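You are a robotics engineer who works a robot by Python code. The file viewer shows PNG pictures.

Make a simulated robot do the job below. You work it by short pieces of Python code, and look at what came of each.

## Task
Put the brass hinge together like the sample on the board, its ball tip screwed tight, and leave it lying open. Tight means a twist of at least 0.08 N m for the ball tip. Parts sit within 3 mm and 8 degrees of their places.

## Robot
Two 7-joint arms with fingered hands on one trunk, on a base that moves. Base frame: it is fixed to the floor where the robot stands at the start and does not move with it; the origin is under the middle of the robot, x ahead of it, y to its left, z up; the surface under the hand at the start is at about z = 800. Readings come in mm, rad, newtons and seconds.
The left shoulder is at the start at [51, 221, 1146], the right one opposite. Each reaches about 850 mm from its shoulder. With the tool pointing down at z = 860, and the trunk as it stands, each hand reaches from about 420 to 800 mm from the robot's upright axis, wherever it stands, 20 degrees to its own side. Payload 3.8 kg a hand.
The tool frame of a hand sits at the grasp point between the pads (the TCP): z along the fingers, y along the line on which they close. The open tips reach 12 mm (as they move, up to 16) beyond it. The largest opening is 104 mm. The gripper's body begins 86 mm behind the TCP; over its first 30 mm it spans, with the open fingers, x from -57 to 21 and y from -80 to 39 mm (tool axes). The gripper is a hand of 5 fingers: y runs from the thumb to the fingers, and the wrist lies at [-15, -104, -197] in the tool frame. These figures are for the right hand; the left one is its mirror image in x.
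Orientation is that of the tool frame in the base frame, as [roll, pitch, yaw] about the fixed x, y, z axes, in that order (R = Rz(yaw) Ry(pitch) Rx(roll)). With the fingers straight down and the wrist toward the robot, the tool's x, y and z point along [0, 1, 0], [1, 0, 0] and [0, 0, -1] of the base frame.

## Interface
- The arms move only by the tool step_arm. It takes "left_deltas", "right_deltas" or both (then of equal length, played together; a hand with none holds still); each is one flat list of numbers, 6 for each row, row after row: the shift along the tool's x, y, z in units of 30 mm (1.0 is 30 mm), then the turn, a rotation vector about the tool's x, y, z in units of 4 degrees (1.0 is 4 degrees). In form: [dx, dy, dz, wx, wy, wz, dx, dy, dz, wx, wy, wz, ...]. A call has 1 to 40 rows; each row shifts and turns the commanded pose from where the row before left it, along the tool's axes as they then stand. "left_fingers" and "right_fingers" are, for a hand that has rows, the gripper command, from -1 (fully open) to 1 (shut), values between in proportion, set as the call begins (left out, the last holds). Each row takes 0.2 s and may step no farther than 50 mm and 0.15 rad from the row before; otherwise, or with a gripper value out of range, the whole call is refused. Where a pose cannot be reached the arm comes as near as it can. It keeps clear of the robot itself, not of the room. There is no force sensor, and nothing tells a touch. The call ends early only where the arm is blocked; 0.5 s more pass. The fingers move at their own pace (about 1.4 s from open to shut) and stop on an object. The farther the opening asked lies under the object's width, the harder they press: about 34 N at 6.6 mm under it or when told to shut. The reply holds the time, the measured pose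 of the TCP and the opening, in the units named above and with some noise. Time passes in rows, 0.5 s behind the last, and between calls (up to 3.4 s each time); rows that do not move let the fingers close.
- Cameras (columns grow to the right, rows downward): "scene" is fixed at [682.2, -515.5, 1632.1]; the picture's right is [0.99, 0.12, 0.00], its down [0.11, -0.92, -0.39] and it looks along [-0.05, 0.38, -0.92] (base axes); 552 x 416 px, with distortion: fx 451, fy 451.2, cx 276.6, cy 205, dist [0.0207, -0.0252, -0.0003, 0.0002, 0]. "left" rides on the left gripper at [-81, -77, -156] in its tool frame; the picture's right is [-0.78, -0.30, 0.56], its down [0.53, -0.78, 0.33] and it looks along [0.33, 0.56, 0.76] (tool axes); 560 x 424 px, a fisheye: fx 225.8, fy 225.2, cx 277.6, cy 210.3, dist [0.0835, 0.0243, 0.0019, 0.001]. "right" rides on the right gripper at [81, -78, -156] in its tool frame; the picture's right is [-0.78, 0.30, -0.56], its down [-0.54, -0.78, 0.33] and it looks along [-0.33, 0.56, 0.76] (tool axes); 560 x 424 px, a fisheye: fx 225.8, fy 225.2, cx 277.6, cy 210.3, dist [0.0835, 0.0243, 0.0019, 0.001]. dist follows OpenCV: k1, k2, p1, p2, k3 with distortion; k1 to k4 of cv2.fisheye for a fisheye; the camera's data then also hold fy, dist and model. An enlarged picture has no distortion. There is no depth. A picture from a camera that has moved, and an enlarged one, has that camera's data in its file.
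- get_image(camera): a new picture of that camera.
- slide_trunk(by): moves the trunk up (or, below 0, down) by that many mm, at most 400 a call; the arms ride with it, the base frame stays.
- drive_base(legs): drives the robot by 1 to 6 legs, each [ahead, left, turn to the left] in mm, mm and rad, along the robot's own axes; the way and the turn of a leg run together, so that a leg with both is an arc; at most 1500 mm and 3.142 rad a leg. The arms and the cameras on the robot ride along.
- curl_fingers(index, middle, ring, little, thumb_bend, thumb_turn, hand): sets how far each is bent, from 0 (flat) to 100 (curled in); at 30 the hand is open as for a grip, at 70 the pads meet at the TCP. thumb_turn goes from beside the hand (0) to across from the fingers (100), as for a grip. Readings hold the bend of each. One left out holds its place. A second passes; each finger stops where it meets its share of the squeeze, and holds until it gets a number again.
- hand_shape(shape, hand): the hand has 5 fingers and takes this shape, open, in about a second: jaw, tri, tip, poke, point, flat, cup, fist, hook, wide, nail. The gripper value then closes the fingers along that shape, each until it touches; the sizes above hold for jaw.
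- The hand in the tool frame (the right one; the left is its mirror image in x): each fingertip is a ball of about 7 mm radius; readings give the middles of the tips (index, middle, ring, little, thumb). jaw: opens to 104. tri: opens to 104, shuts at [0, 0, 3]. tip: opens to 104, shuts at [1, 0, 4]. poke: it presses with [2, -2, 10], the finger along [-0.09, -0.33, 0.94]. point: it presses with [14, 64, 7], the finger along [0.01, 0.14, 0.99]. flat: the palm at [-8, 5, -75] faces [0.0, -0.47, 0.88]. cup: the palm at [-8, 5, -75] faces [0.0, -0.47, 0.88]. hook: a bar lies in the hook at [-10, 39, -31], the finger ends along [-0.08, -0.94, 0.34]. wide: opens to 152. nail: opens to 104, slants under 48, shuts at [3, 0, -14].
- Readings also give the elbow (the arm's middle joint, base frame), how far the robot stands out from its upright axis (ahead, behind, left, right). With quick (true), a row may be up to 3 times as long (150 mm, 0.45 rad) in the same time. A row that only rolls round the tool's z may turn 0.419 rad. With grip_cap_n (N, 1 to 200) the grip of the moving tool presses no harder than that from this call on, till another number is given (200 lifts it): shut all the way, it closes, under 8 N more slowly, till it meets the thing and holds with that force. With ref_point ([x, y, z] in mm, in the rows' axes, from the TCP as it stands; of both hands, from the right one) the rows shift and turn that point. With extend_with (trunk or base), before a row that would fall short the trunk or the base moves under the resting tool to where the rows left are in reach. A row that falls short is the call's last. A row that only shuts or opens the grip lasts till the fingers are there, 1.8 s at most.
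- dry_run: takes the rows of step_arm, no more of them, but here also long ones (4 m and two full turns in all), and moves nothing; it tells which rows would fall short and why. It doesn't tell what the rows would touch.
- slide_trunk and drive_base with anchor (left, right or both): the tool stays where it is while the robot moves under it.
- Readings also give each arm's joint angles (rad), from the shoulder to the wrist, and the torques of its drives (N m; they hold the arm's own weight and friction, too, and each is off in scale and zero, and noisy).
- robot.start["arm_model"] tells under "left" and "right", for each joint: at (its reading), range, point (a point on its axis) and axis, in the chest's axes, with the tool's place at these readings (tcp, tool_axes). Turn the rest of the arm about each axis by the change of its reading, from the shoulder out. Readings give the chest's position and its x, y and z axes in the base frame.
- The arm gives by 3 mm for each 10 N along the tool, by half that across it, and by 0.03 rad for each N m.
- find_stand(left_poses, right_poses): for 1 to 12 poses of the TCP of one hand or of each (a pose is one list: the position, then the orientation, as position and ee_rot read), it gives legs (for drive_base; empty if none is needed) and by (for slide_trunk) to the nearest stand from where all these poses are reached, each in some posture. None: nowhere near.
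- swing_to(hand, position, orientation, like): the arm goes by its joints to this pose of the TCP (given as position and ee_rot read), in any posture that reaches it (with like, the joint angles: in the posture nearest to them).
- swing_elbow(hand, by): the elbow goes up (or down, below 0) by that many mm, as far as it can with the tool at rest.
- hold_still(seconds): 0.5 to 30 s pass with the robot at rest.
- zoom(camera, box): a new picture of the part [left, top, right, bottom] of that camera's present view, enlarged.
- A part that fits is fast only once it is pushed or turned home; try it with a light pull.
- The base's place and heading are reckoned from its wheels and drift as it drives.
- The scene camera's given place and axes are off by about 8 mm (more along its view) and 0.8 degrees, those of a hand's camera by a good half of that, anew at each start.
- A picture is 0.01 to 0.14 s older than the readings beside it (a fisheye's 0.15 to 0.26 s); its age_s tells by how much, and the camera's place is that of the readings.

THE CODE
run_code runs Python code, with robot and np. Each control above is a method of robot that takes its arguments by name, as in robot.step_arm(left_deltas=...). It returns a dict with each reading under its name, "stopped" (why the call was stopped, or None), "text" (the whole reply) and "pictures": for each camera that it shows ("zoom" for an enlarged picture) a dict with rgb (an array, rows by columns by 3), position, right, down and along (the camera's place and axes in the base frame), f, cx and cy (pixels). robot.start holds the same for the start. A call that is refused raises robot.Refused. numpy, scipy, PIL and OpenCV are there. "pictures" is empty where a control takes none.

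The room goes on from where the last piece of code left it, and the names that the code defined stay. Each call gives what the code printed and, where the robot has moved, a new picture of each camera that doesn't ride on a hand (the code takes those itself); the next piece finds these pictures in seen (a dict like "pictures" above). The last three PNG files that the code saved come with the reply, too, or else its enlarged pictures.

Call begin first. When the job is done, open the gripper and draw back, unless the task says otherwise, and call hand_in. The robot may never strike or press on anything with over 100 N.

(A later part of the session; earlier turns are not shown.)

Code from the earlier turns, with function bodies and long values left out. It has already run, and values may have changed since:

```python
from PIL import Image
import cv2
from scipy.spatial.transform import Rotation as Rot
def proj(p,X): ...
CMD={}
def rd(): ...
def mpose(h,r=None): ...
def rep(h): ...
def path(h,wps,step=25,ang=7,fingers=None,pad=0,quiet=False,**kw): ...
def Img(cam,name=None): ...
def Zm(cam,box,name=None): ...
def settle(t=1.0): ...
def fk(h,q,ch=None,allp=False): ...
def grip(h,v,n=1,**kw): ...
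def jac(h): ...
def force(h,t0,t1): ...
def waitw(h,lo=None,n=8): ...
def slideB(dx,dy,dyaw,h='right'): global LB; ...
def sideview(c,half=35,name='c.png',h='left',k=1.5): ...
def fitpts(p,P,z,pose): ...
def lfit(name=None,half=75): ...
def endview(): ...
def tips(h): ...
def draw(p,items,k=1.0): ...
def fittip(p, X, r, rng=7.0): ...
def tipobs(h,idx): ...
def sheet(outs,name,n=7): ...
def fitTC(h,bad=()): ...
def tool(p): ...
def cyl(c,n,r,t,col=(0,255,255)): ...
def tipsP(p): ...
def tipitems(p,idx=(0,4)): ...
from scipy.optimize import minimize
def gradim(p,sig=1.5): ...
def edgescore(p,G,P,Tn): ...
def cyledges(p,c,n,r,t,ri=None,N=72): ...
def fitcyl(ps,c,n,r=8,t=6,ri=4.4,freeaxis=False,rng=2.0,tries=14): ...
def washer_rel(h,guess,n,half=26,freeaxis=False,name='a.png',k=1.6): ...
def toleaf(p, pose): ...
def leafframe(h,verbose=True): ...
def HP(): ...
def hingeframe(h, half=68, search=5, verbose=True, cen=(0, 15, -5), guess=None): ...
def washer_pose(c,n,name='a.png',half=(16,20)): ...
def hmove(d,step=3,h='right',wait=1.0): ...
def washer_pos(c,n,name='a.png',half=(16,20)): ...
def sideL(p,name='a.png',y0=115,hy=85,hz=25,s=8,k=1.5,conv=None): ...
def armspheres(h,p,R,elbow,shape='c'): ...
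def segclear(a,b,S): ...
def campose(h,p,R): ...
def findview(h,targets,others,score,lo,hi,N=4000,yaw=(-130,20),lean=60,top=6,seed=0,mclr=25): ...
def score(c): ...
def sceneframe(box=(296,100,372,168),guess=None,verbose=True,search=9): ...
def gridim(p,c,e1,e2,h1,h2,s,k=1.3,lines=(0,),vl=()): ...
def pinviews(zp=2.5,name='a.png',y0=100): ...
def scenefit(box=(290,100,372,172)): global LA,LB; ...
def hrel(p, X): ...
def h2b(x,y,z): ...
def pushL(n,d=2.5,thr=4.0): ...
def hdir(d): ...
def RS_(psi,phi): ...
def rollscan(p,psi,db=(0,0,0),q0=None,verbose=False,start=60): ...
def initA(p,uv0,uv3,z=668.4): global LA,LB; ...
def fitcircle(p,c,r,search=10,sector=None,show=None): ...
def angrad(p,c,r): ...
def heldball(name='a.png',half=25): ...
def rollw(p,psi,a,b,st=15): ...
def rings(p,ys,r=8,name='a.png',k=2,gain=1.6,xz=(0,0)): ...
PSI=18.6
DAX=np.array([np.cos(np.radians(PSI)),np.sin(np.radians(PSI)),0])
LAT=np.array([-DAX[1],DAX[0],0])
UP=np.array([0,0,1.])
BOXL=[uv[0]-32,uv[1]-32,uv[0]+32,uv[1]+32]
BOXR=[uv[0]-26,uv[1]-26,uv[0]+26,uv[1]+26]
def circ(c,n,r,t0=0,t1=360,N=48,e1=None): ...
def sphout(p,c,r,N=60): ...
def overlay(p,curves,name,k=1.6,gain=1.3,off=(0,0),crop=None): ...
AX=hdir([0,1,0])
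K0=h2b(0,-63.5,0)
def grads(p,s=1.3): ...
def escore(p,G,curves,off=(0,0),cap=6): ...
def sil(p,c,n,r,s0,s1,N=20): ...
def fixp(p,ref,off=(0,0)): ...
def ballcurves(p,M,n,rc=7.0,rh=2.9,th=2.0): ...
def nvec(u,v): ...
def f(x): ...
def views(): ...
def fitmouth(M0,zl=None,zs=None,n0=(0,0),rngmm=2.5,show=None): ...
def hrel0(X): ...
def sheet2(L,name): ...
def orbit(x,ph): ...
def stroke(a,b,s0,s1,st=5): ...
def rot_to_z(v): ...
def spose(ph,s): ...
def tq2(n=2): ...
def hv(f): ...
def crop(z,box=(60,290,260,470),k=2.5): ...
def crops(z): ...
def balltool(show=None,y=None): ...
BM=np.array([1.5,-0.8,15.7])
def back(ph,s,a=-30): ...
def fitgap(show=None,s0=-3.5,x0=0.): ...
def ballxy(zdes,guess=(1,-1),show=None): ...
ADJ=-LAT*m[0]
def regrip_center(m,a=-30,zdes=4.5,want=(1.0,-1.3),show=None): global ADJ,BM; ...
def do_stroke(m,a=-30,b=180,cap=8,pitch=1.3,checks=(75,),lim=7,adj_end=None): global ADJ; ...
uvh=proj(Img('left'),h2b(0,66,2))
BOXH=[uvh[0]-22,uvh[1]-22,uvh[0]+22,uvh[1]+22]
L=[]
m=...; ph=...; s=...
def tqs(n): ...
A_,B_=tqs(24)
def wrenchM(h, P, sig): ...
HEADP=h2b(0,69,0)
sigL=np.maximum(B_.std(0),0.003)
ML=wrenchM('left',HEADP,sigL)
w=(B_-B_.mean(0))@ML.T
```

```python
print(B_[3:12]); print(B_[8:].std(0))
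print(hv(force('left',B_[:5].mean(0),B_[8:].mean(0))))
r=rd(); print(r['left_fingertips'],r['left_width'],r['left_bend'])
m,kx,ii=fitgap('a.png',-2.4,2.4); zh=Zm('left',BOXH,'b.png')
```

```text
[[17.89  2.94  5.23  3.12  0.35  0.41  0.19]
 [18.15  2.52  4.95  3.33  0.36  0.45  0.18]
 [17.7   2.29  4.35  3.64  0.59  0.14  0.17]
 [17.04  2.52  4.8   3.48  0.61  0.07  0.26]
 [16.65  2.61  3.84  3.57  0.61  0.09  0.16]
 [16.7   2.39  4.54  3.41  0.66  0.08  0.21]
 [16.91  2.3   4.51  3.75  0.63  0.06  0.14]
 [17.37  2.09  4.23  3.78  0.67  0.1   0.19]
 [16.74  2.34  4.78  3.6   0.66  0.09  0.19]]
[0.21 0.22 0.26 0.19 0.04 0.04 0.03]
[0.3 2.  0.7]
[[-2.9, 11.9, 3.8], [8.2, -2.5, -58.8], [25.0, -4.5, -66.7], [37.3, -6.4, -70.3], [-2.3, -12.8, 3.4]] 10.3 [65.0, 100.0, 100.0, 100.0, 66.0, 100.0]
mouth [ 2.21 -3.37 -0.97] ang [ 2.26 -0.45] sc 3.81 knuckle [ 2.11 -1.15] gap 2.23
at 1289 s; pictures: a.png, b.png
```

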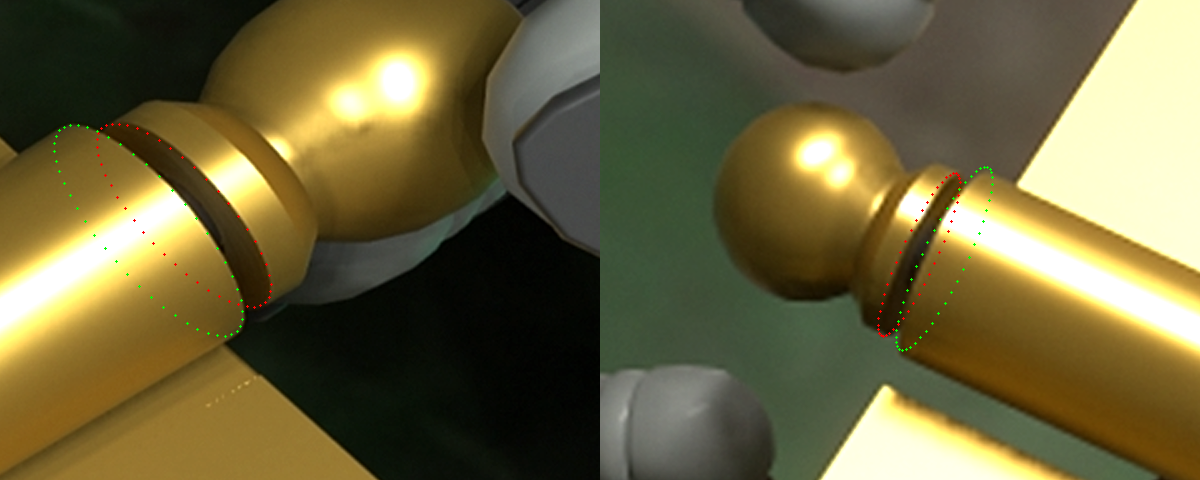

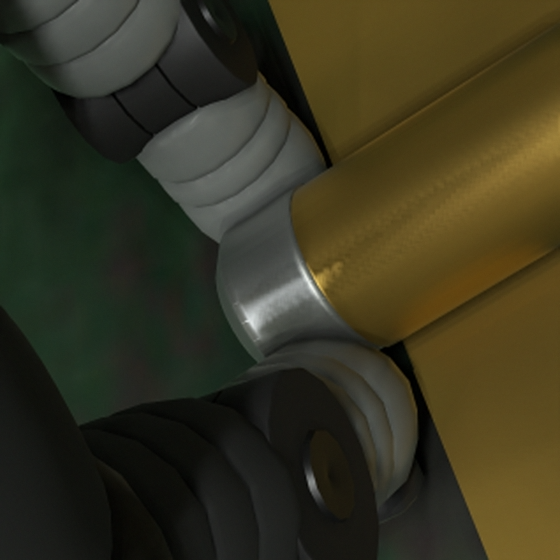

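```python
L=[]
for k in range(2):
    regrip_center(m)
    ph,s=do_stroke(m,checks=(40,110),pitch=1.0)
    back(ph,s)
    m,kx,ii=fitgap(None,s,0.5); zh=Zm('left',BOXH)
    L.append([ii[0],ii[1],zh['rgb'][100:460]])
    if kx[1]-m[1]<1.0: break
sheet2(L,'a.png'); rep('right')
```

```text
ball in tool [ 4.11 -4.99  8.06] 1.02
  ball in tool [ 2.81 -3.95  7.89] 3.07
  ball in tool [ 1.42 -2.17  7.84] 3.04
  ADJ [ 3.5 -0.   7.3]
grip 1.0 w 10.0 bend [66.0, 96.0, 98.0, 99.0, 66.0, 100.0] tips [[1.1, 10.4, 3.7], [-8.1, -4.3, -52.0], [-24.8, -7.0, -60.2], [-35.7, -7.9, -65.8], [0.0, -13.1, 3.2]]
width 9.2 [[0.7, 11.9, 3.8], [-7.9, -3.6, -55.0], [-24.5, -6.4, -62.1], [-38.0, -6.8, -67.0], [0.0, -13.1, 3.2]]
 phi 40 FL [ 1.8  3.1 -1.5] w 9.7 [1.4, 10.2, 4.1] [1.3, -13.6, 2.6] wl 10.8 [-1.0, 11.6, 4.1] [-0.1, -12.9, 2.5]
 phi 110 FL [ 0.7  3.9 -0.9] w 10.0 [2.3, 7.0, 2.1] [1.6, -7.7, 2.1] wl 10.1 [-1.0, 11.6, 4.1] [-0.1, -12.9, 2.5]
 phi 180 FL [ 1.3  0.3 -0.9] w 0.0 [2.1, 5.6, 3.4] [-0.1, -5.4, 2.1] wl 10.0 [-1.0, 11.6, 4.1] [-0.9, -13.3, 2.7]
grip 0.45 w 28.6 bend [58.0, 93.0, 95.0, 96.0, 59.0, 100.0] tips [[0.3, 21.7, 4.1], [-8.2, -2.9, -47.2], [-25.1, -7.0, -55.4], [-35.7, -7.9, -62.4], [0.3, -22.2, 2.7]]
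width 28.6 [[0.3, 21.7, 4.1], [-8.2, -2.9, -47.2], [-25.1, -7.0, -55.4], [-35.7, -7.9, -62.4], [0.3, -22.2, 2.7]]
mouth [-2.09 -0.42  3.05] ang [-12.84 -12.82] sc 2.61 knuckle [-1.17  1.91] gap 2.32
  ball in tool [-2.11 -2.18  8.08] 0.78
  ball in tool [-1.35 -3.51  8.1 ] 0.91
  ball in tool [-0.05 -2.02  7.96] 0.97
  ADJ [-8.3  0.   0. ]
grip 1.0 w 0.2 bend [70.0, 94.0, 96.0, 97.0, 70.0, 100.0] tips [[1.6, 2.4, 4.4], [-8.2, -3.8, -48.2], [-25.1, -7.2, -56.9], [-35.8, -7.5, -62.8], [0.0, -8.5, 3.5]]
width 0.2 [[1.7, 3.8, 3.9], [-8.3, -1.4, -58.7], [-25.2, -5.2, -65.3], [-37.5, -6.8, -70.8], [-0.3, -4.8, 2.5]]
 phi 40 FL [-0.3  0.   0.2] w 0.2 [1.7, 3.8, 3.9] [-1.6, -4.8, 3.5] wl 10.0 [-1.0, 11.6, 4.1] [-0.8, -13.9, 3.2]
 phi 110 FL [-0.6 -0.7  0.9] w 0.2 [1.7, 3.8, 3.9] [-1.5, -5.1, 3.0] wl 9.9 [-1.0, 11.6, 4.1] [-0.8, -13.9, 3.2]
 phi 180 FL [ 1.2 -0.3  0.4] w 0.2 [1.7, 3.8, 3.9] [-1.5, -5.1, 3.0] wl 9.9 [-1.0, 11.6, 4.1] [-0.8, -13.9, 3.2]
grip 0.45 w 26.9 bend [58.0, 93.0, 95.0, 96.0, 59.0, 100.0] tips [[-0.1, 20.8, 4.0], [-9.1, -3.5, -47.3], [-25.3, -7.2, -56.1], [-36.4, -8.1, -62.2], [0.1, -21.5, 3.1]]
width 27.0 [[-0.1, 20.8, 4.0], [-9.1, -3.5, -47.3], [-25.3, -7.2, -56.1], [-36.4, -8.1, -62.2], [0.1, -21.5, 3.1]]
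mouth [ 1.88 -1.89 -1.4 ] ang [-3.14 -4.93] sc 2.74 knuckle [ 1.84 -0.52] gap 1.37
right pos [-42.19 406.83 665.  ] err [-1.2  -3.01 -7.12] rot err deg [0.75 0.21 0.16] w 26.1 elbow [-371.   99.  713.] q [ 0.35  0.17 -1.18  1.93 -0.86 -1.39 -2.54]
at 1353 s; pictures: scene, a.png
```

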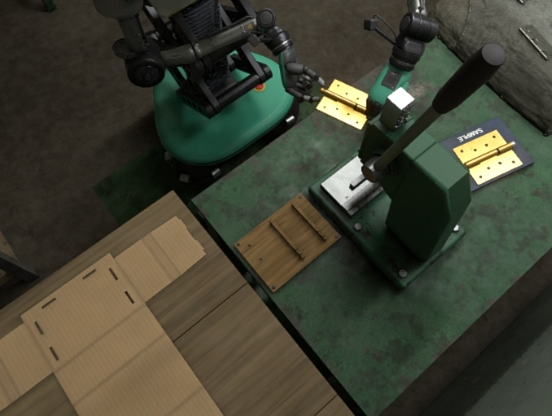

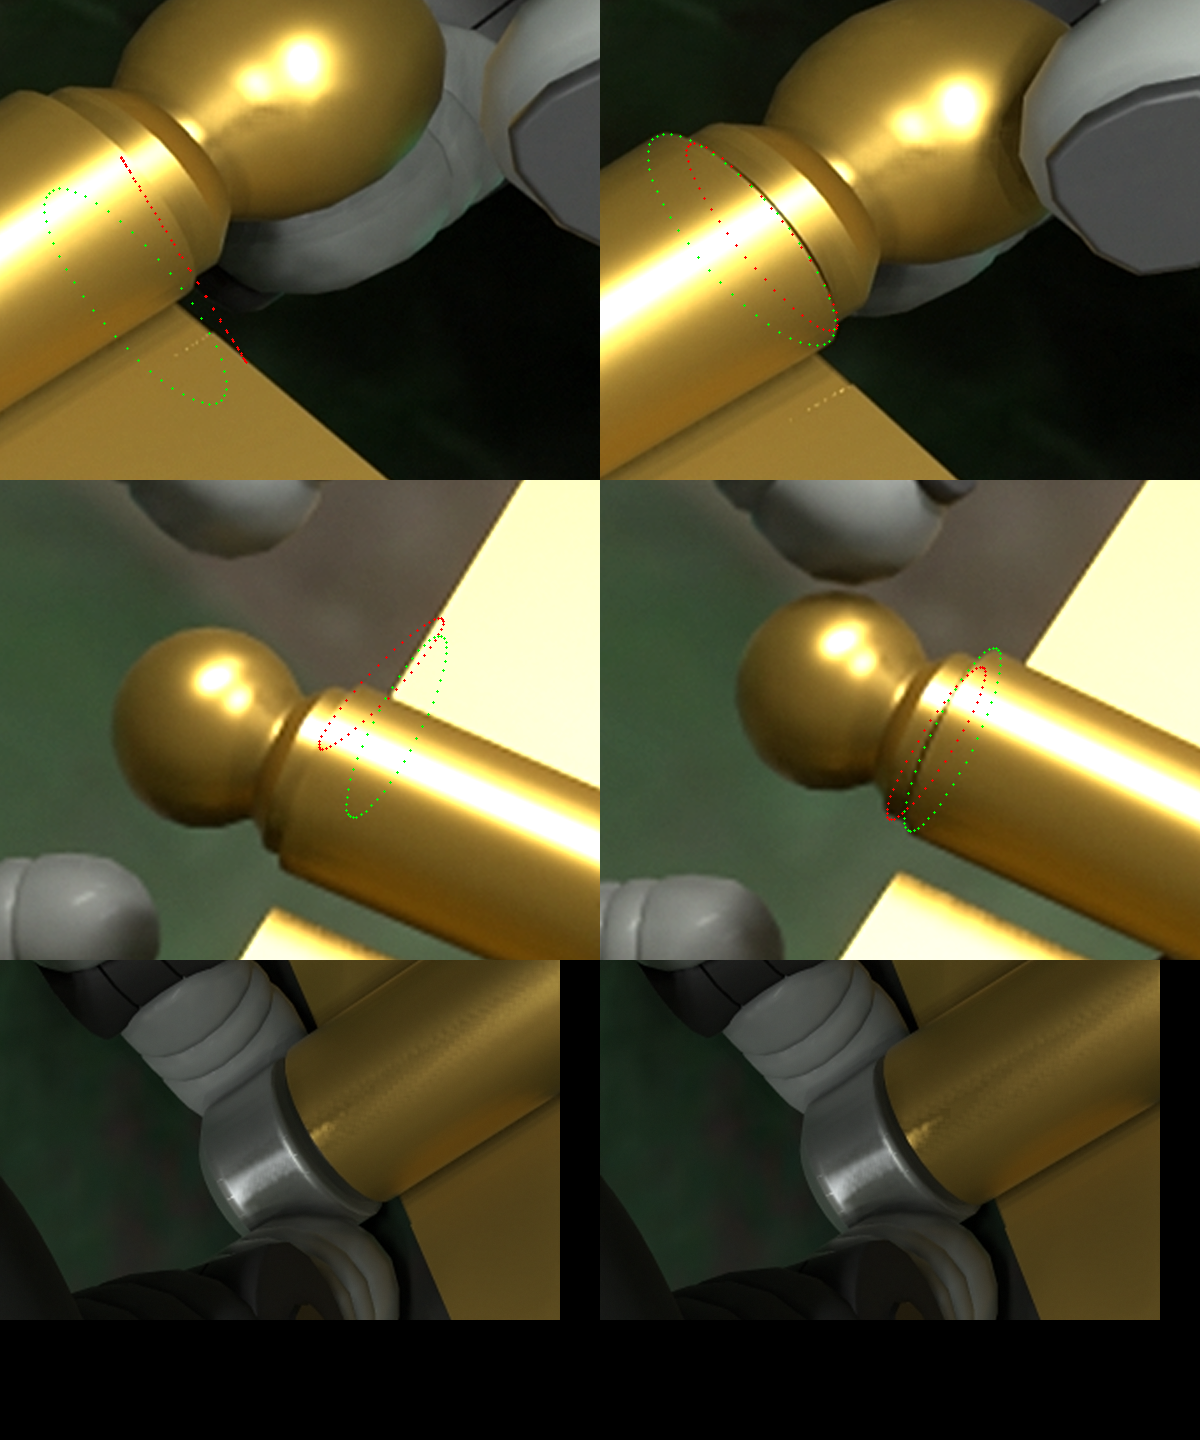

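```python
ADJ=np.zeros(3)
path('right',[spose(-30,-18)],step=4,quiet=True)
path('right',stroke(-30,10,-18,-18,5),ang=7); settle(0.5)
r=robot.swing_elbow(hand='right',by=140); print(r['stopped']); print(r['text'][:300]); rep('right')
settle(0.6); rep('right')
ps=Img('scene','b.png')
m,kx,ii=fitgap('a.png',-1.5,1.8); zh=Zm('left',BOXH,'c.png')
```

```text
right pos [-55.27 403.27 666.1 ] err [-0.54 -3.01 -6.54] rot err deg [0.8  0.4  0.16] w 26.2 elbow [-403.   52.  717.] q [ 0.23  0.33 -1.01  2.15 -0.45 -1.04 -2.24]
None
clock: 1358.7
left_position: [834.7, 151.6, 680.8]
left_ee_rot: [3.139, -0.004, -0.444]
left_width: 9.4
left_shape: tip
left_bend: [65.0, 100.0, 100.0, 100.0, 66.0, 100.0]
left_fingertips: [[-1.0, 11.6, 4.1], [8.7, -2.6, -59.0], [25.0, -4.5, -66.7], [37.3, -6.4, -70.3], [-1.3, -12.6, 3.1]]
left_join
right pos [-55.4  403.84 667.1 ] err [-0.67 -2.44 -5.54] rot err deg [0.8  0.4  0.16] w 26.2 elbow [-403.   52.  717.] q [ 0.23  0.33 -1.01  2.15 -0.45 -1.05 -2.24]
right pos [-55.4  403.84 666.7 ] err [-0.67 -2.44 -5.94] rot err deg [0.76 0.33 0.26] w 26.2 elbow [-157.   26.  852.] q [ 1.38  0.42 -1.98  2.15 -0.14 -1.35 -1.26]
mouth [ 1.78 -3.6  -1.34] ang [  1.6  -14.46] sc 4.72 knuckle [ 2.01 -0.36] gap 3.25
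at 1359 s; pictures: scene, b.png, a.png, c.png
```

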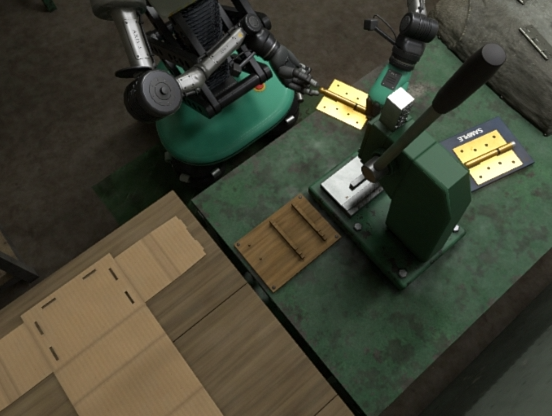

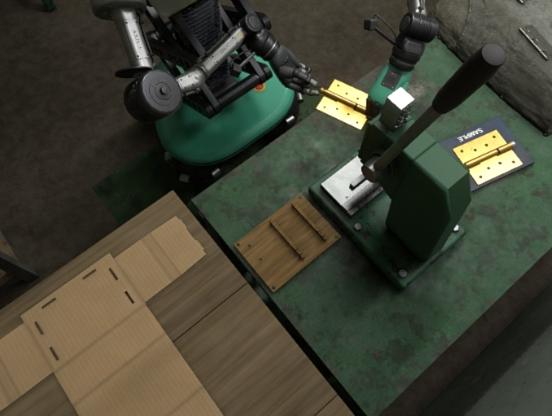

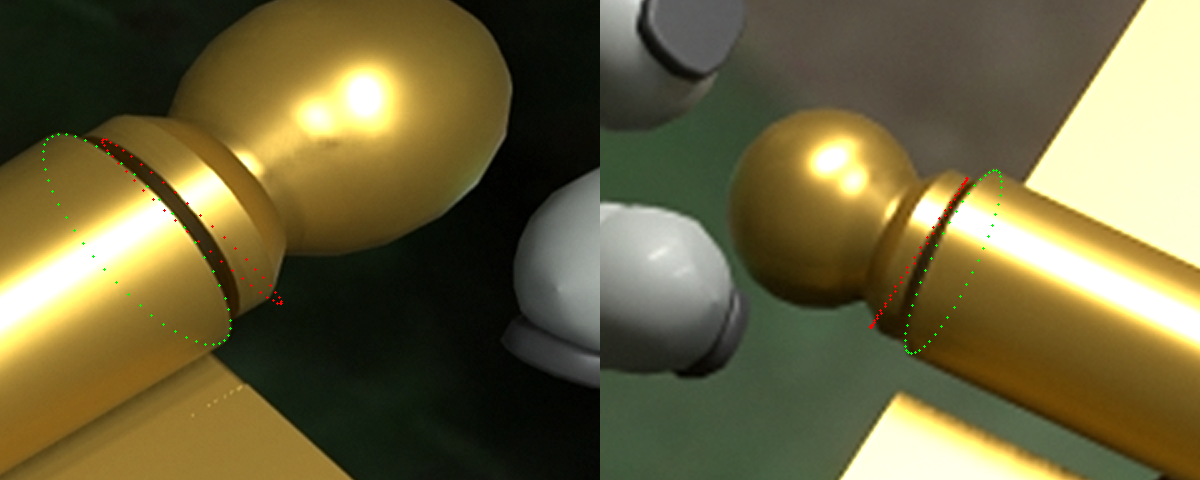

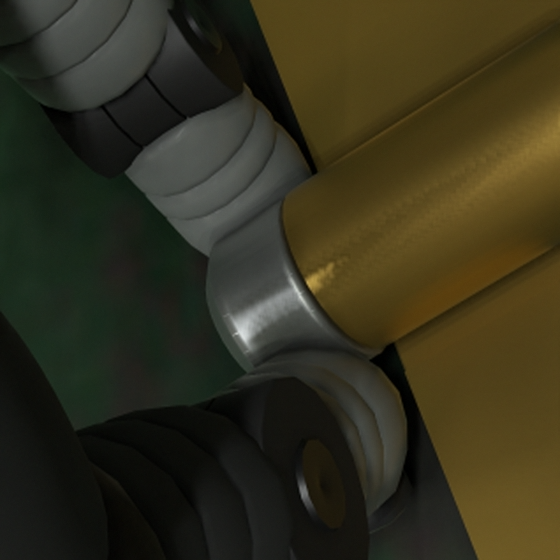

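```python
BIAS=np.array([1.3,-0.8,2.0])
def resync(n=5,h='right'):
    P=[];Rs=[]
    for i in range(n):
        settle(0.5); p_,R_=mpose(h); P.append(p_); Rs.append(R_)
    pm=np.mean(P,0); Rm=Rot.from_matrix(np.array(Rs)).mean().as_matrix()
    print('  resync by',np.round(pm-BIAS-CMD[h][0],2),np.round(np.degrees(Rot.from_matrix(Rm@CMD[h][1].T).as_rotvec()),2),'sd',np.round(np.std(P,0),2))
    CMD[h]=(pm-BIAS,Rm)
def fitend(x0=0.,show=None,d=None,zl=None,zs=None):
    if zl is None: zl,zs=views()
    Gl,Gs=grads(zl,1.5),grads(zs,1.3)
    def geo(x):
        n=AX+LAT*x[0]/132; n/=np.linalg.norm(n)
        K=K0-LAT*x[0]+DAX*x[1]; c=K-n*x[2]-LAT*x[3]+UP*x[4]; return n,K,c
    def curves(p,x):
        n,K,c=geo(x)
        return [sphout(p,c,8.0),circ(K,n,8,*((-60,100) if p is zl else (-120,50)),N=30)]+sil(p,K,n,8,0,14 if p is zl else 25)
    def f(x): return -(escore(zl,Gl,curves(zl,x))+0.7*escore(zs,Gs,curves(zs,x)))
    X=[np.array([a+x0,b,c,0,-0.7]) for a in np.arange(-4,4.1,.8) for b in (-1.5,-0.7,0.1) for c in (11.5,12.3,13.1)]
    sc=[f(x) for x in X]; S=[]
    for i in np.argsort(sc)[:2]: S.append(minimize(f,X[i],method='Nelder-Mead',options={'xatol':0.02,'maxfev':300,'initial_simplex':np.vstack([X[i],X[i]+np.eye(5)*0.3])}))
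    s=min(S,key=lambda s:s.fun); x=s.x; n,K,c=geo(x)
    ii=[overlay(zl,curves(zl,x)+[circ(c+n*DBM,n,7.08)],None,k=2.0)[2*220:2*490,2*30:2*360],overlay(zs,curves(zs,x)+[circ(c+n*DBM,n,7.08)],None,k=2.5)[int(2.5*140):int(2.5*356),int(2.5*230):int(2.5*470)]]
    if show: Image.fromarray(np.hstack([ii[0],ii[1][:540]])).save(show)
    cb=hrel0(c); print('  knuckle',np.round(x[:2],2),'ball centre',np.round(cb,2),'centre-knuckle',round(x[2],2),'gap',round(x[2]-DBM,2),'score',round(-s.fun,2))
    return cb,x,-s.fun
DBM=11.2
resync()
cb,xk,sc=fitend(2,'a.png')
```

```text
  resync by [-1.93 -1.6  -7.88] [0.76 0.33 0.26] sd [0.04 0.03 0.05]
  knuckle [ 2.02 -0.36] ball centre [  2.45 -12.42  -0.77] centre-knuckle 12.06 gap 0.86 score 5.5
at 1362 s; pictures: scene, a.png
```

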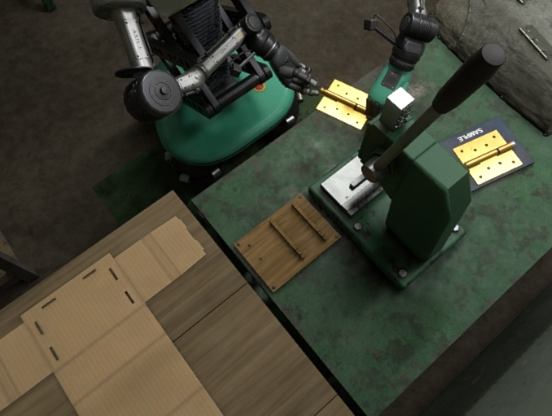

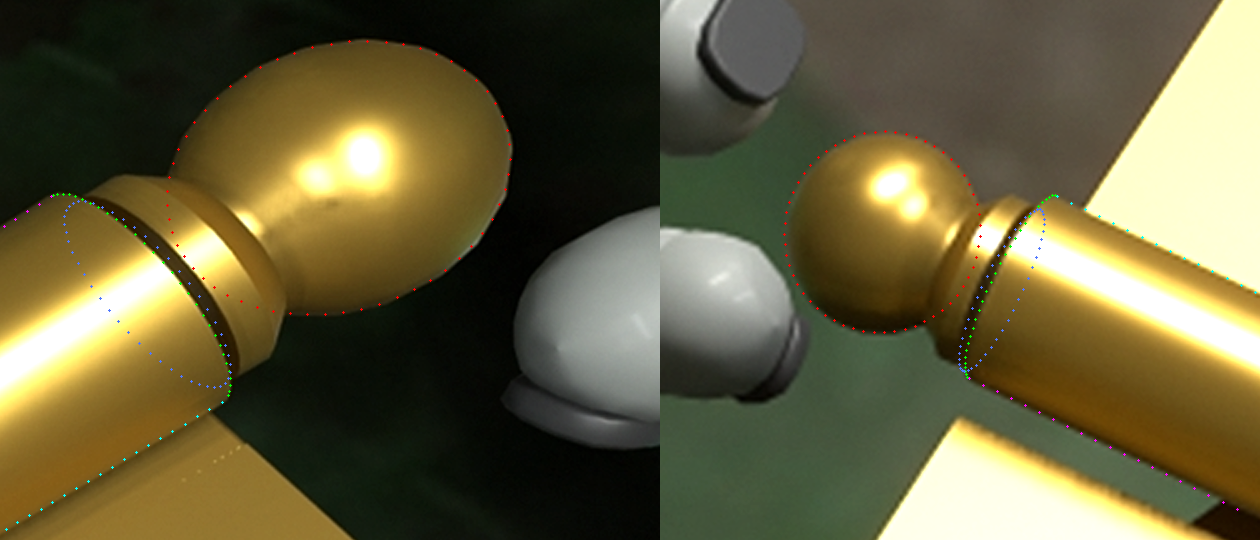

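```python
DBM=10.6
def center2(cb,a=-20,zdes=4.5,want=(0.9,-1.3),show=None):
    global ADJ,BM
    BM=np.array([want[0],want[1],zdes+11.2]); s=cb[1]+11.2
    ADJ=-LAT*cb[0]
    path('right',[spose(a-5,s-8),spose(a,s)],step=3,ang=4,quiet=True); settle(0.6)
    for it in range(4):
        x,sc=ballxy(zdes,show=show); e=np.array([x[0]-want[0],x[1]-want[1],0]); print('  ball in tool',np.round(x,2),round(sc,2))
        assert sc>2.0,'no ball fit'
        if np.linalg.norm(e)<0.7 or it==3: break
        ADJ=ADJ+RS_(PSI,a)@np.clip(e*0.8,-3,3)
        path('right',[spose(a,s)],step=2,quiet=True); settle(0.6)
    print('  ADJ',hv(ADJ),'ball x',round(cb[0],2)); return s
path('right',[spose(10,-14)]+stroke(10,-25,-14,-14,5),step=3,ang=6)
s=center2(cb,show='a.png'); rep('right')
zl,zs=views(); Image.fromarray(zs['rgb']).save('b.png')
```

```text
right pos [-49.08 405.34 674.6 ] err [ 1.59 -1.4   2.46] rot err deg [ 0.03 -0.03  0.27] w 26.2 elbow [-136.  104.  859.] q [ 1.43  0.14 -2.04  1.99  0.02 -1.79 -1.64]
  ball in tool [ 0.9  -2.42  8.02] 3.24
  ball in tool [ 0.38 -1.34  8.03] 3.08
  ADJ [2.1 0.  0.8] ball x 2.45
right pos [-36.46 406.8  673.2 ] err [ 1.42 -2.03  0.15] rot err deg [ 0.25 -0.02 -0.12] w 26.2 elbow [-133.   98.  868.] q [ 1.45  0.18 -2.02  1.99  0.03 -1.71 -1.59]
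at 1367 s; pictures: scene, a.png, b.png
```

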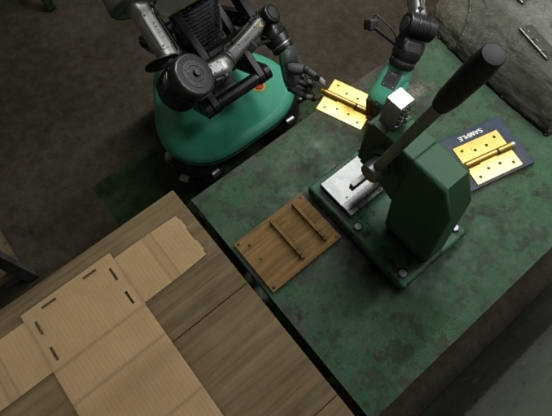

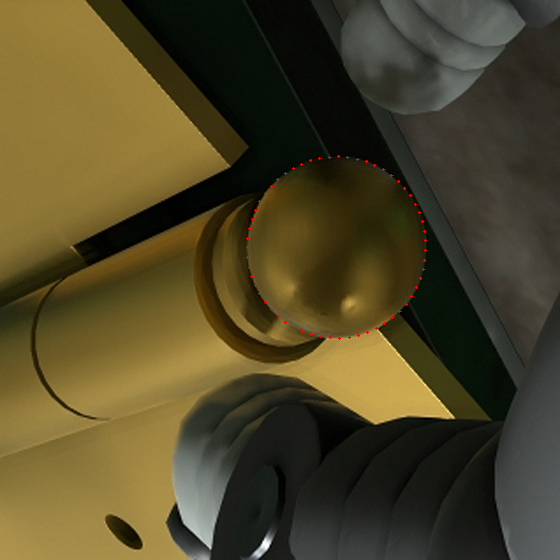

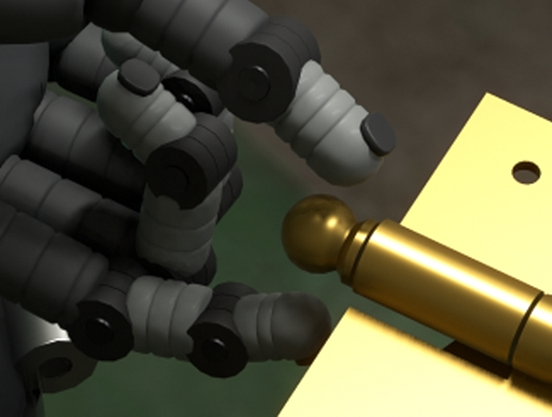

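```python
def stroke2(s,a=-20,b=180,cap=8,st=40,pitch=1.0,lim=6,close=True,name='a.png'):
    b0=tq2(2)[1]
    if close: grip('right',1.0,grip_cap_n=cap); waitw('right')
    ph=a; L=[]
    def snap(): L.append([np.clip(Zm('right',BOXR)['rgb'][90:420,140:470]*1.3,0,255).astype(np.uint8),cv2.resize(Zm('left',BOXL)['rgb'][140:470,50:380],(330,330))])
    snap(); r=rd(); d0=r['right_fingertips'][0][1]-r['right_fingertips'][4][1]
    while ph<b-1e-6:
        ph2=min(b,ph+st)
        path('right',[spose(q,s+(q-a)/360*pitch) for q in np.linspace(ph,ph2,max(1,int(np.ceil((ph2-ph)/4)))+1)[1:]],ang=7,quiet=True); ph=ph2
        fL=force('left',b0,tq2(1)[1]); r=rd(); ti,tt=np.array(r['right_fingertips'])[[0,4]]; li,lt=np.array(r['left_fingertips'])[[0,4]]
        pe=mpose('right',r)[0]-CMD['right'][0]-BIAS
        print(' phi',ph,'FL',hv(fL),'R',ti,tt,'L',li,lt,'err',hv(pe)); snap()
        if np.linalg.norm(fL)>lim or ti[1]-tt[1]<d0-3.5 or abs(ti[0]-tt[0]-1.2)>3.5: print('stop'); break
    sheet2(L[-5:],name)
    return ph,s+(ph-a)/360*pitch
ph,s=stroke2(s)
```

```text
grip 1.0 w 7.4 bend [66.0, 96.0, 98.0, 99.0, 65.0, 100.0] tips [[1.4, 10.0, 2.6], [-9.6, -3.0, -52.3], [-25.5, -7.2, -60.6], [-36.4, -6.9, -66.6], [0.1, -14.9, 2.7]]
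width 7.4 [[1.4, 10.0, 2.6], [-8.5, -1.5, -58.8], [-25.0, -4.7, -64.8], [-38.1, -7.0, -69.9], [0.1, -14.9, 2.7]]
 phi 20 FL [ 0.3 -0.4  0.1] R [ 1.2 10.6  3.1] [  0.6 -13.6   2.8] L [-1.  11.6  4.1] [ -0.3 -13.3   3.4] err [ 0.1 -0.4  0.7]
 phi 60 FL [ 0.5 -0.3 -0.1] R [ 0.7 10.1  3.8] [  0.1 -15.    2.6] L [-1.  11.6  4.1] [ -0.3 -13.3   3.4] err [ 0.7 -2.6 -0.1]
 phi 100 FL [ 0.3 -0.1 -0. ] R [ 0.7 10.1  3.8] [  0.1 -15.    2.6] L [-1.  11.6  4.1] [ -0.3 -13.3   3.4] err [ 1.5 -1.5  0.4]
 phi 140 FL [ 0.6 -1.   0.4] R [ 0.7 10.1  3.8] [  0.1 -15.    2.6] L [-1.  11.6  4.1] [ -0.3 -13.3   3.4] err [ 0.6 -2.6 -0.7]
 phi 180 FL [ 1.   0.3 -1.3] R [ 0.7 10.1  3.8] [  0.6 -13.8   3.4] L [-1.  11.6  4.1] [ -0.3 -13.3   3.4] err [ 1.3 -2.4 -0.8]
at 1385 s; pictures: scene, a.png
```

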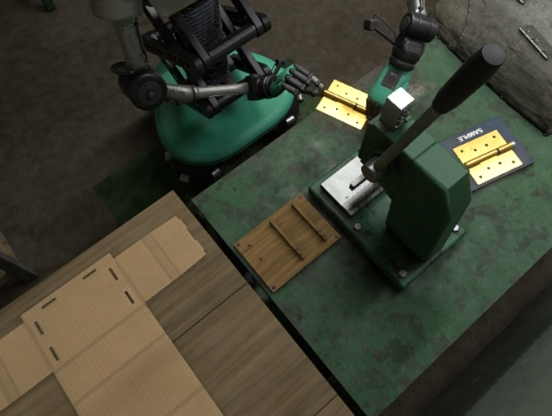

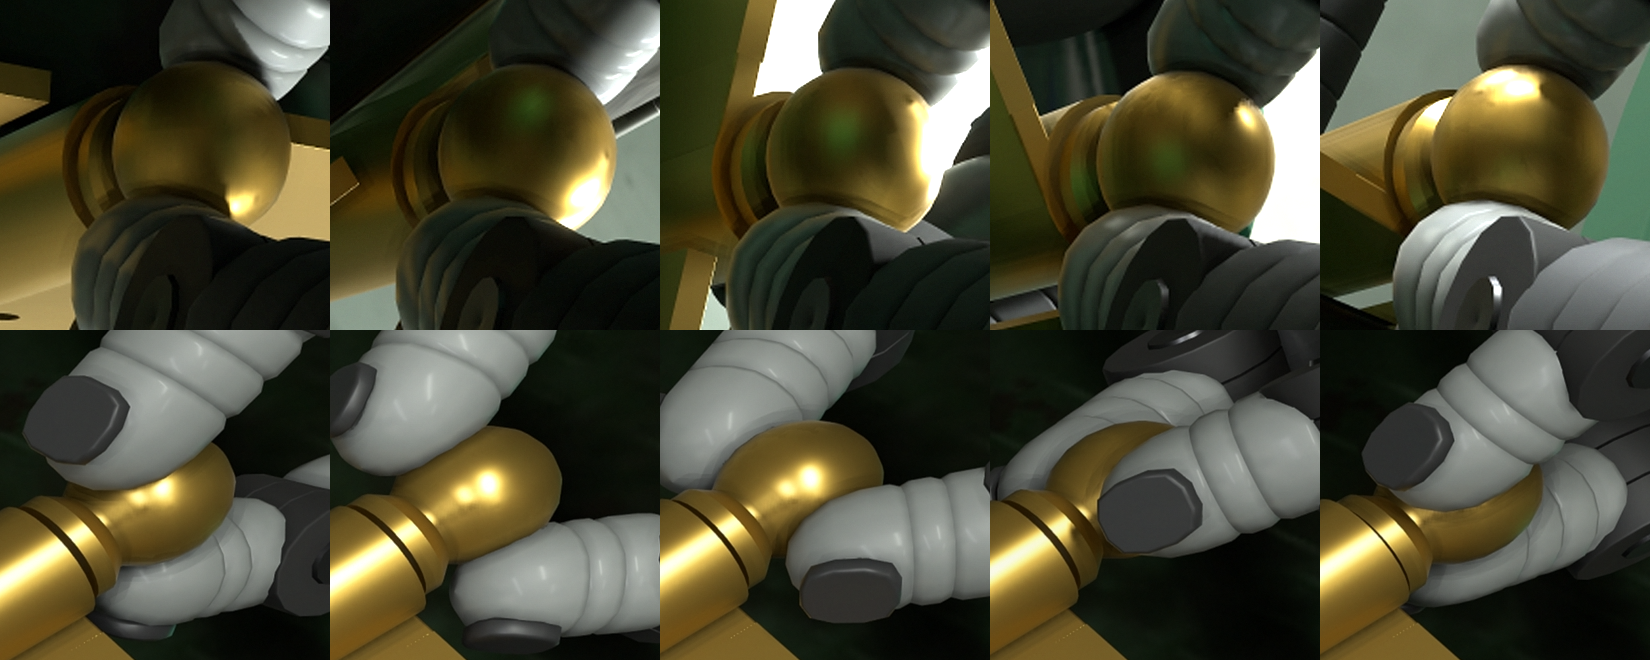

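```python
def back2(ph,s,a=-25):
    grip('right',0.42); waitw('right')
    path('right',[spose(ph,s-12)],step=4,quiet=True)
    path('right',stroke(ph,a,s-12,s-12,6.5),ang=7,quiet=True); settle(0.6)
    resync(1); rep('right')
back2(ph,s)
cb,xk,sc=fitend(2,'a.png'); zh=Zm('left',BOXH,'b.png')
```

```text
grip 0.42 w 28.2 bend [58.0, 94.0, 96.0, 97.0, 59.0, 100.0] tips [[1.4, 22.0, 3.5], [-7.7, -3.6, -47.9], [-24.4, -5.8, -57.2], [-35.4, -9.4, -63.4], [-0.1, -23.1, 3.4]]
width 28.2 [[1.4, 22.0, 3.5], [-7.6, -3.8, -47.4], [-25.3, -7.0, -55.7], [-36.2, -8.1, -61.4], [-0.1, -23.1, 3.4]]
  resync by [-0.89 -1.47 -1.82] [0.11 0.27 0.03] sd [0. 0. 0.]
right pos [-48.28 402.78 673.2 ] err [ 1.3 -0.8  2. ] rot err deg [-0. -0. -0.] w 28.2 elbow [-151.   91.  837.] q [ 1.33  0.2  -1.96  1.99 -0.07 -1.78 -1.74]
  knuckle [ 3.4  -0.44] ball centre [  3.93 -11.87  -0.94] centre-knuckle 11.42 gap 0.82 score 4.49
at 1397 s; pictures: scene, a.png, b.png
```

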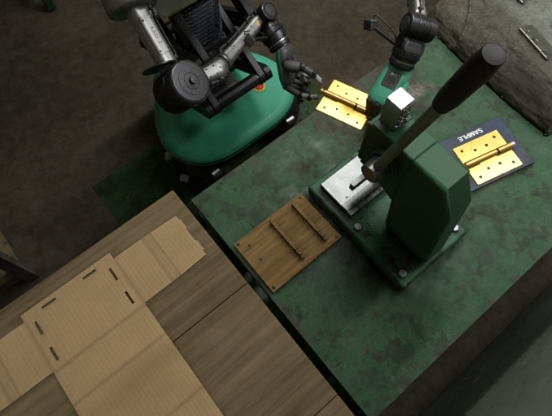

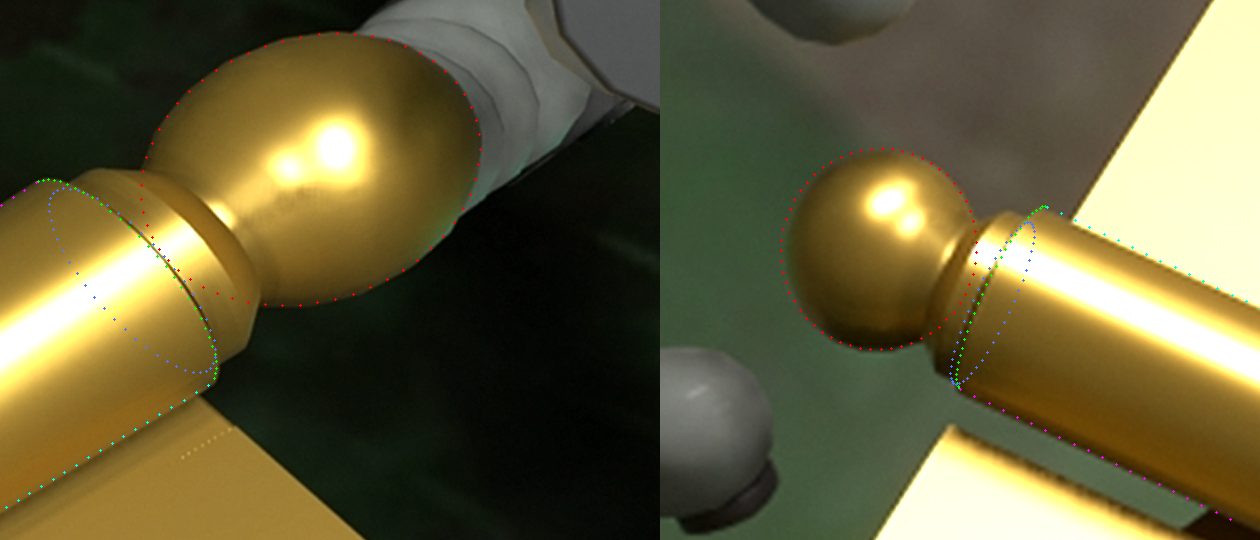

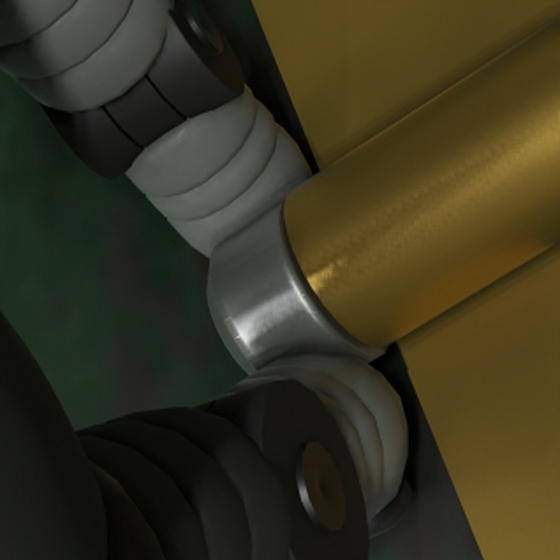

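```python
s=center2(cb,show='b.png')
ph,s=stroke2(s,st=25)
```

```text
ball in tool [-0.29  0.66  8.09] 3.13
  ball in tool [ 0.09 -0.52  8.09] 3.1
  ball in tool [ 1.54 -1.64  8.09] 3.07
  ball in tool [ 1.14 -0.93  8.1 ] 3.17
  ADJ [ 3.6 -0.  -2.2] ball x 3.93
grip 1.0 w 7.7 bend [66.0, 96.0, 98.0, 99.0, 65.0, 100.0] tips [[1.7, 10.9, 4.4], [-7.8, -4.2, -53.0], [-24.4, -7.3, -60.4], [-36.5, -8.3, -66.7], [-0.6, -13.9, 2.9]]
width 7.4 [[2.8, 10.6, 4.2], [-7.9, -2.5, -58.0], [-24.6, -4.7, -64.9], [-37.2, -5.7, -69.7], [0.4, -15.8, 3.2]]
 phi 5 FL [-0.2  0.2 -0.2] R [2.1 9.1 4.5] [  1.  -15.6   2.8] L [-1.  11.6  4.1] [ -0.3 -13.3   3.4] err [-0.5  0.9  1.7]
 phi 30 FL [-0.9 -1.5  0.4] R [2.1 9.1 4.5] [  1.1 -16.4   3.1] L [-1.  11.6  4.1] [ -0.3 -13.3   3.4] err [-0.6 -0.2  1.6]
 phi 55 FL [-0.5 -1.2 -0.3] R [0.9 9.2 4.3] [  1.8 -16.    3.8] L [-1.  11.6  4.1] [ -0.3 -13.3   3.4] err [ 0.3 -0.4  2.6]
 phi 80 FL [ 0.  -0.8 -0.1] R [0.9 9.2 4.3] [  0.7 -14.7   4. ] L [-1.  11.6  4.1] [ -0.3 -13.3   3.4] err [1.7 0.2 3.2]
 phi 105 FL [-0.1 -0.1  0.2] R [1.  9.7 4.3] [ -0.2 -14.1   2. ] L [-1.  11.6  4.1] [ -0.3 -13.3   3.4] err [0.8 0.4 2.4]
 phi 130 FL [-0.1 -1.4  0.4] R [1.  9.7 4.3] [  1.6 -14.1   3.2] L [-1.  11.6  4.1] [ -0.3 -13.3   3.4] err [2.3 0.5 3.2]
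 phi 155 FL [-0.6 -3.   1.4] R [ 1.1 10.8  3.5] [  2.9 -11.5   2.4] L [-0.6 10.5  3.8] [  0.5 -13.6   3.2] err [ 1.9 -0.9  2.4]
stop
at 1421 s; pictures: scene, b.png, a.png
```

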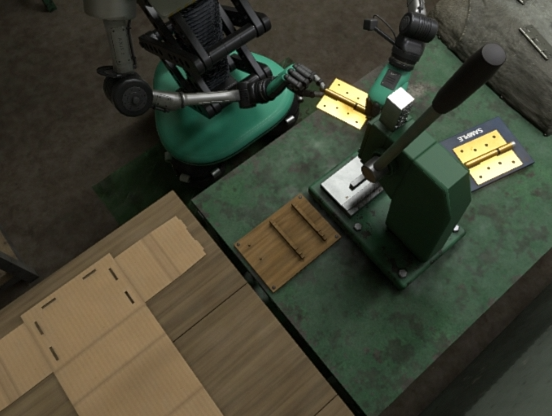

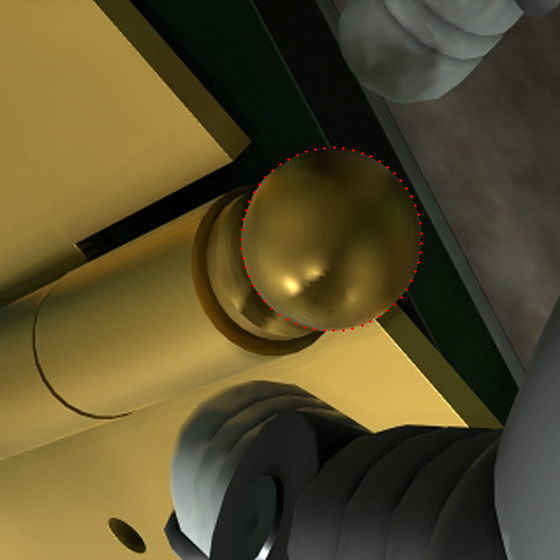

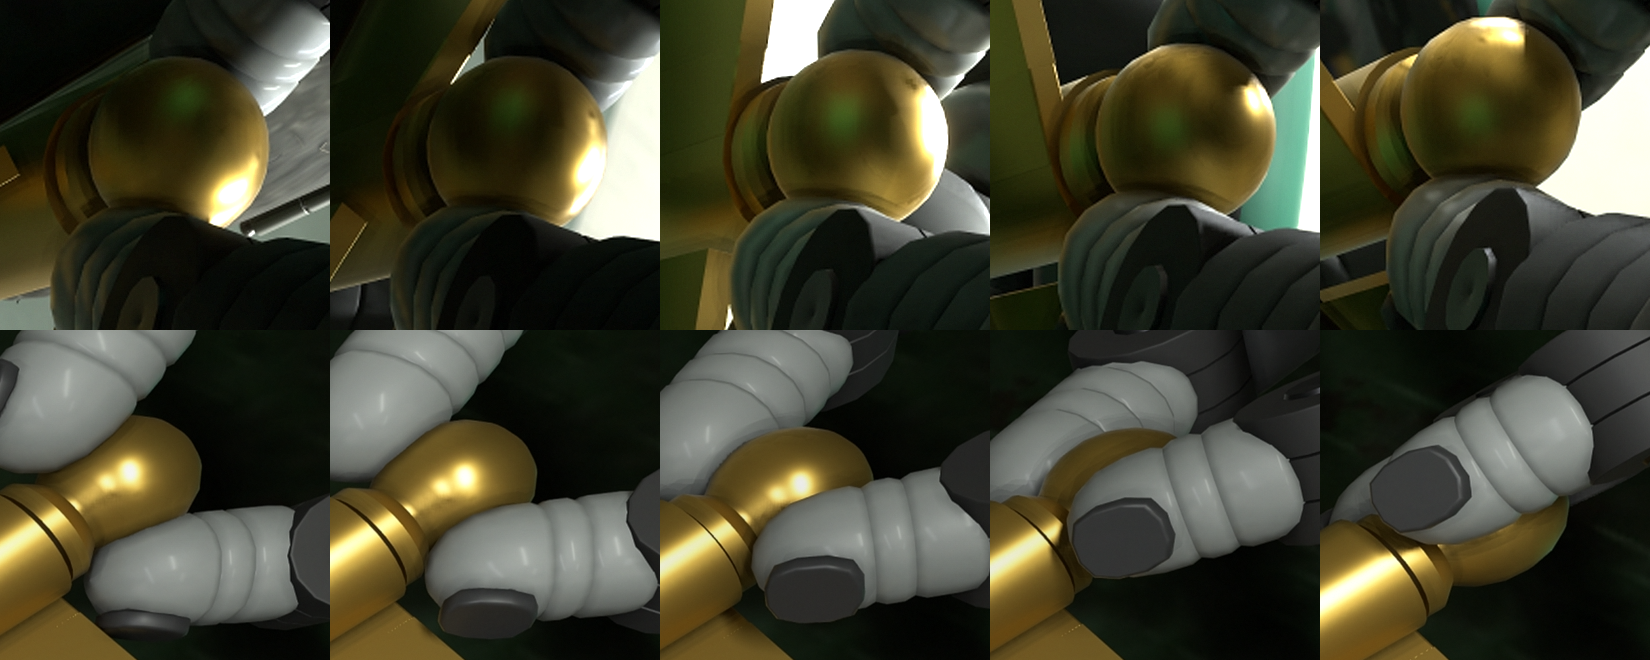

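```python
back2(ph,s,a=30)
cb,xk,sc=fitend(2,'a.png'); zh=Zm('left',BOXH,'b.png')
```

```text
grip 0.42 w 30.4 bend [57.0, 93.0, 96.0, 97.0, 59.0, 100.0] tips [[-0.5, 23.2, 3.6], [-8.8, -4.1, -47.1], [-25.4, -5.9, -57.0], [-36.6, -8.1, -61.4], [-0.6, -23.6, 3.4]]
width 30.4 [[-0.5, 23.2, 3.6], [-8.8, -4.1, -47.1], [-25.5, -7.2, -56.4], [-36.6, -8.1, -61.4], [-0.6, -23.6, 3.4]]
  resync by [ 0.78 -0.22  3.31] [ 0.17 -0.25  0.14] sd [0. 0. 0.]
right pos [-46.06 403.94 676.2 ] err [ 1.3 -0.8  2. ] rot err deg [ 0.  0. -0.] w 30.4 elbow [-204.  -21.  827.] q [ 1.16  0.61 -1.75  2.19 -0.27 -1.03 -1.18]
  knuckle [-2.08 -0.97] ball centre [ -1.92 -12.09  -0.63] centre-knuckle 11.13 gap 0.53 score 4.18
at 1431 s; pictures: scene, a.png, b.png
```

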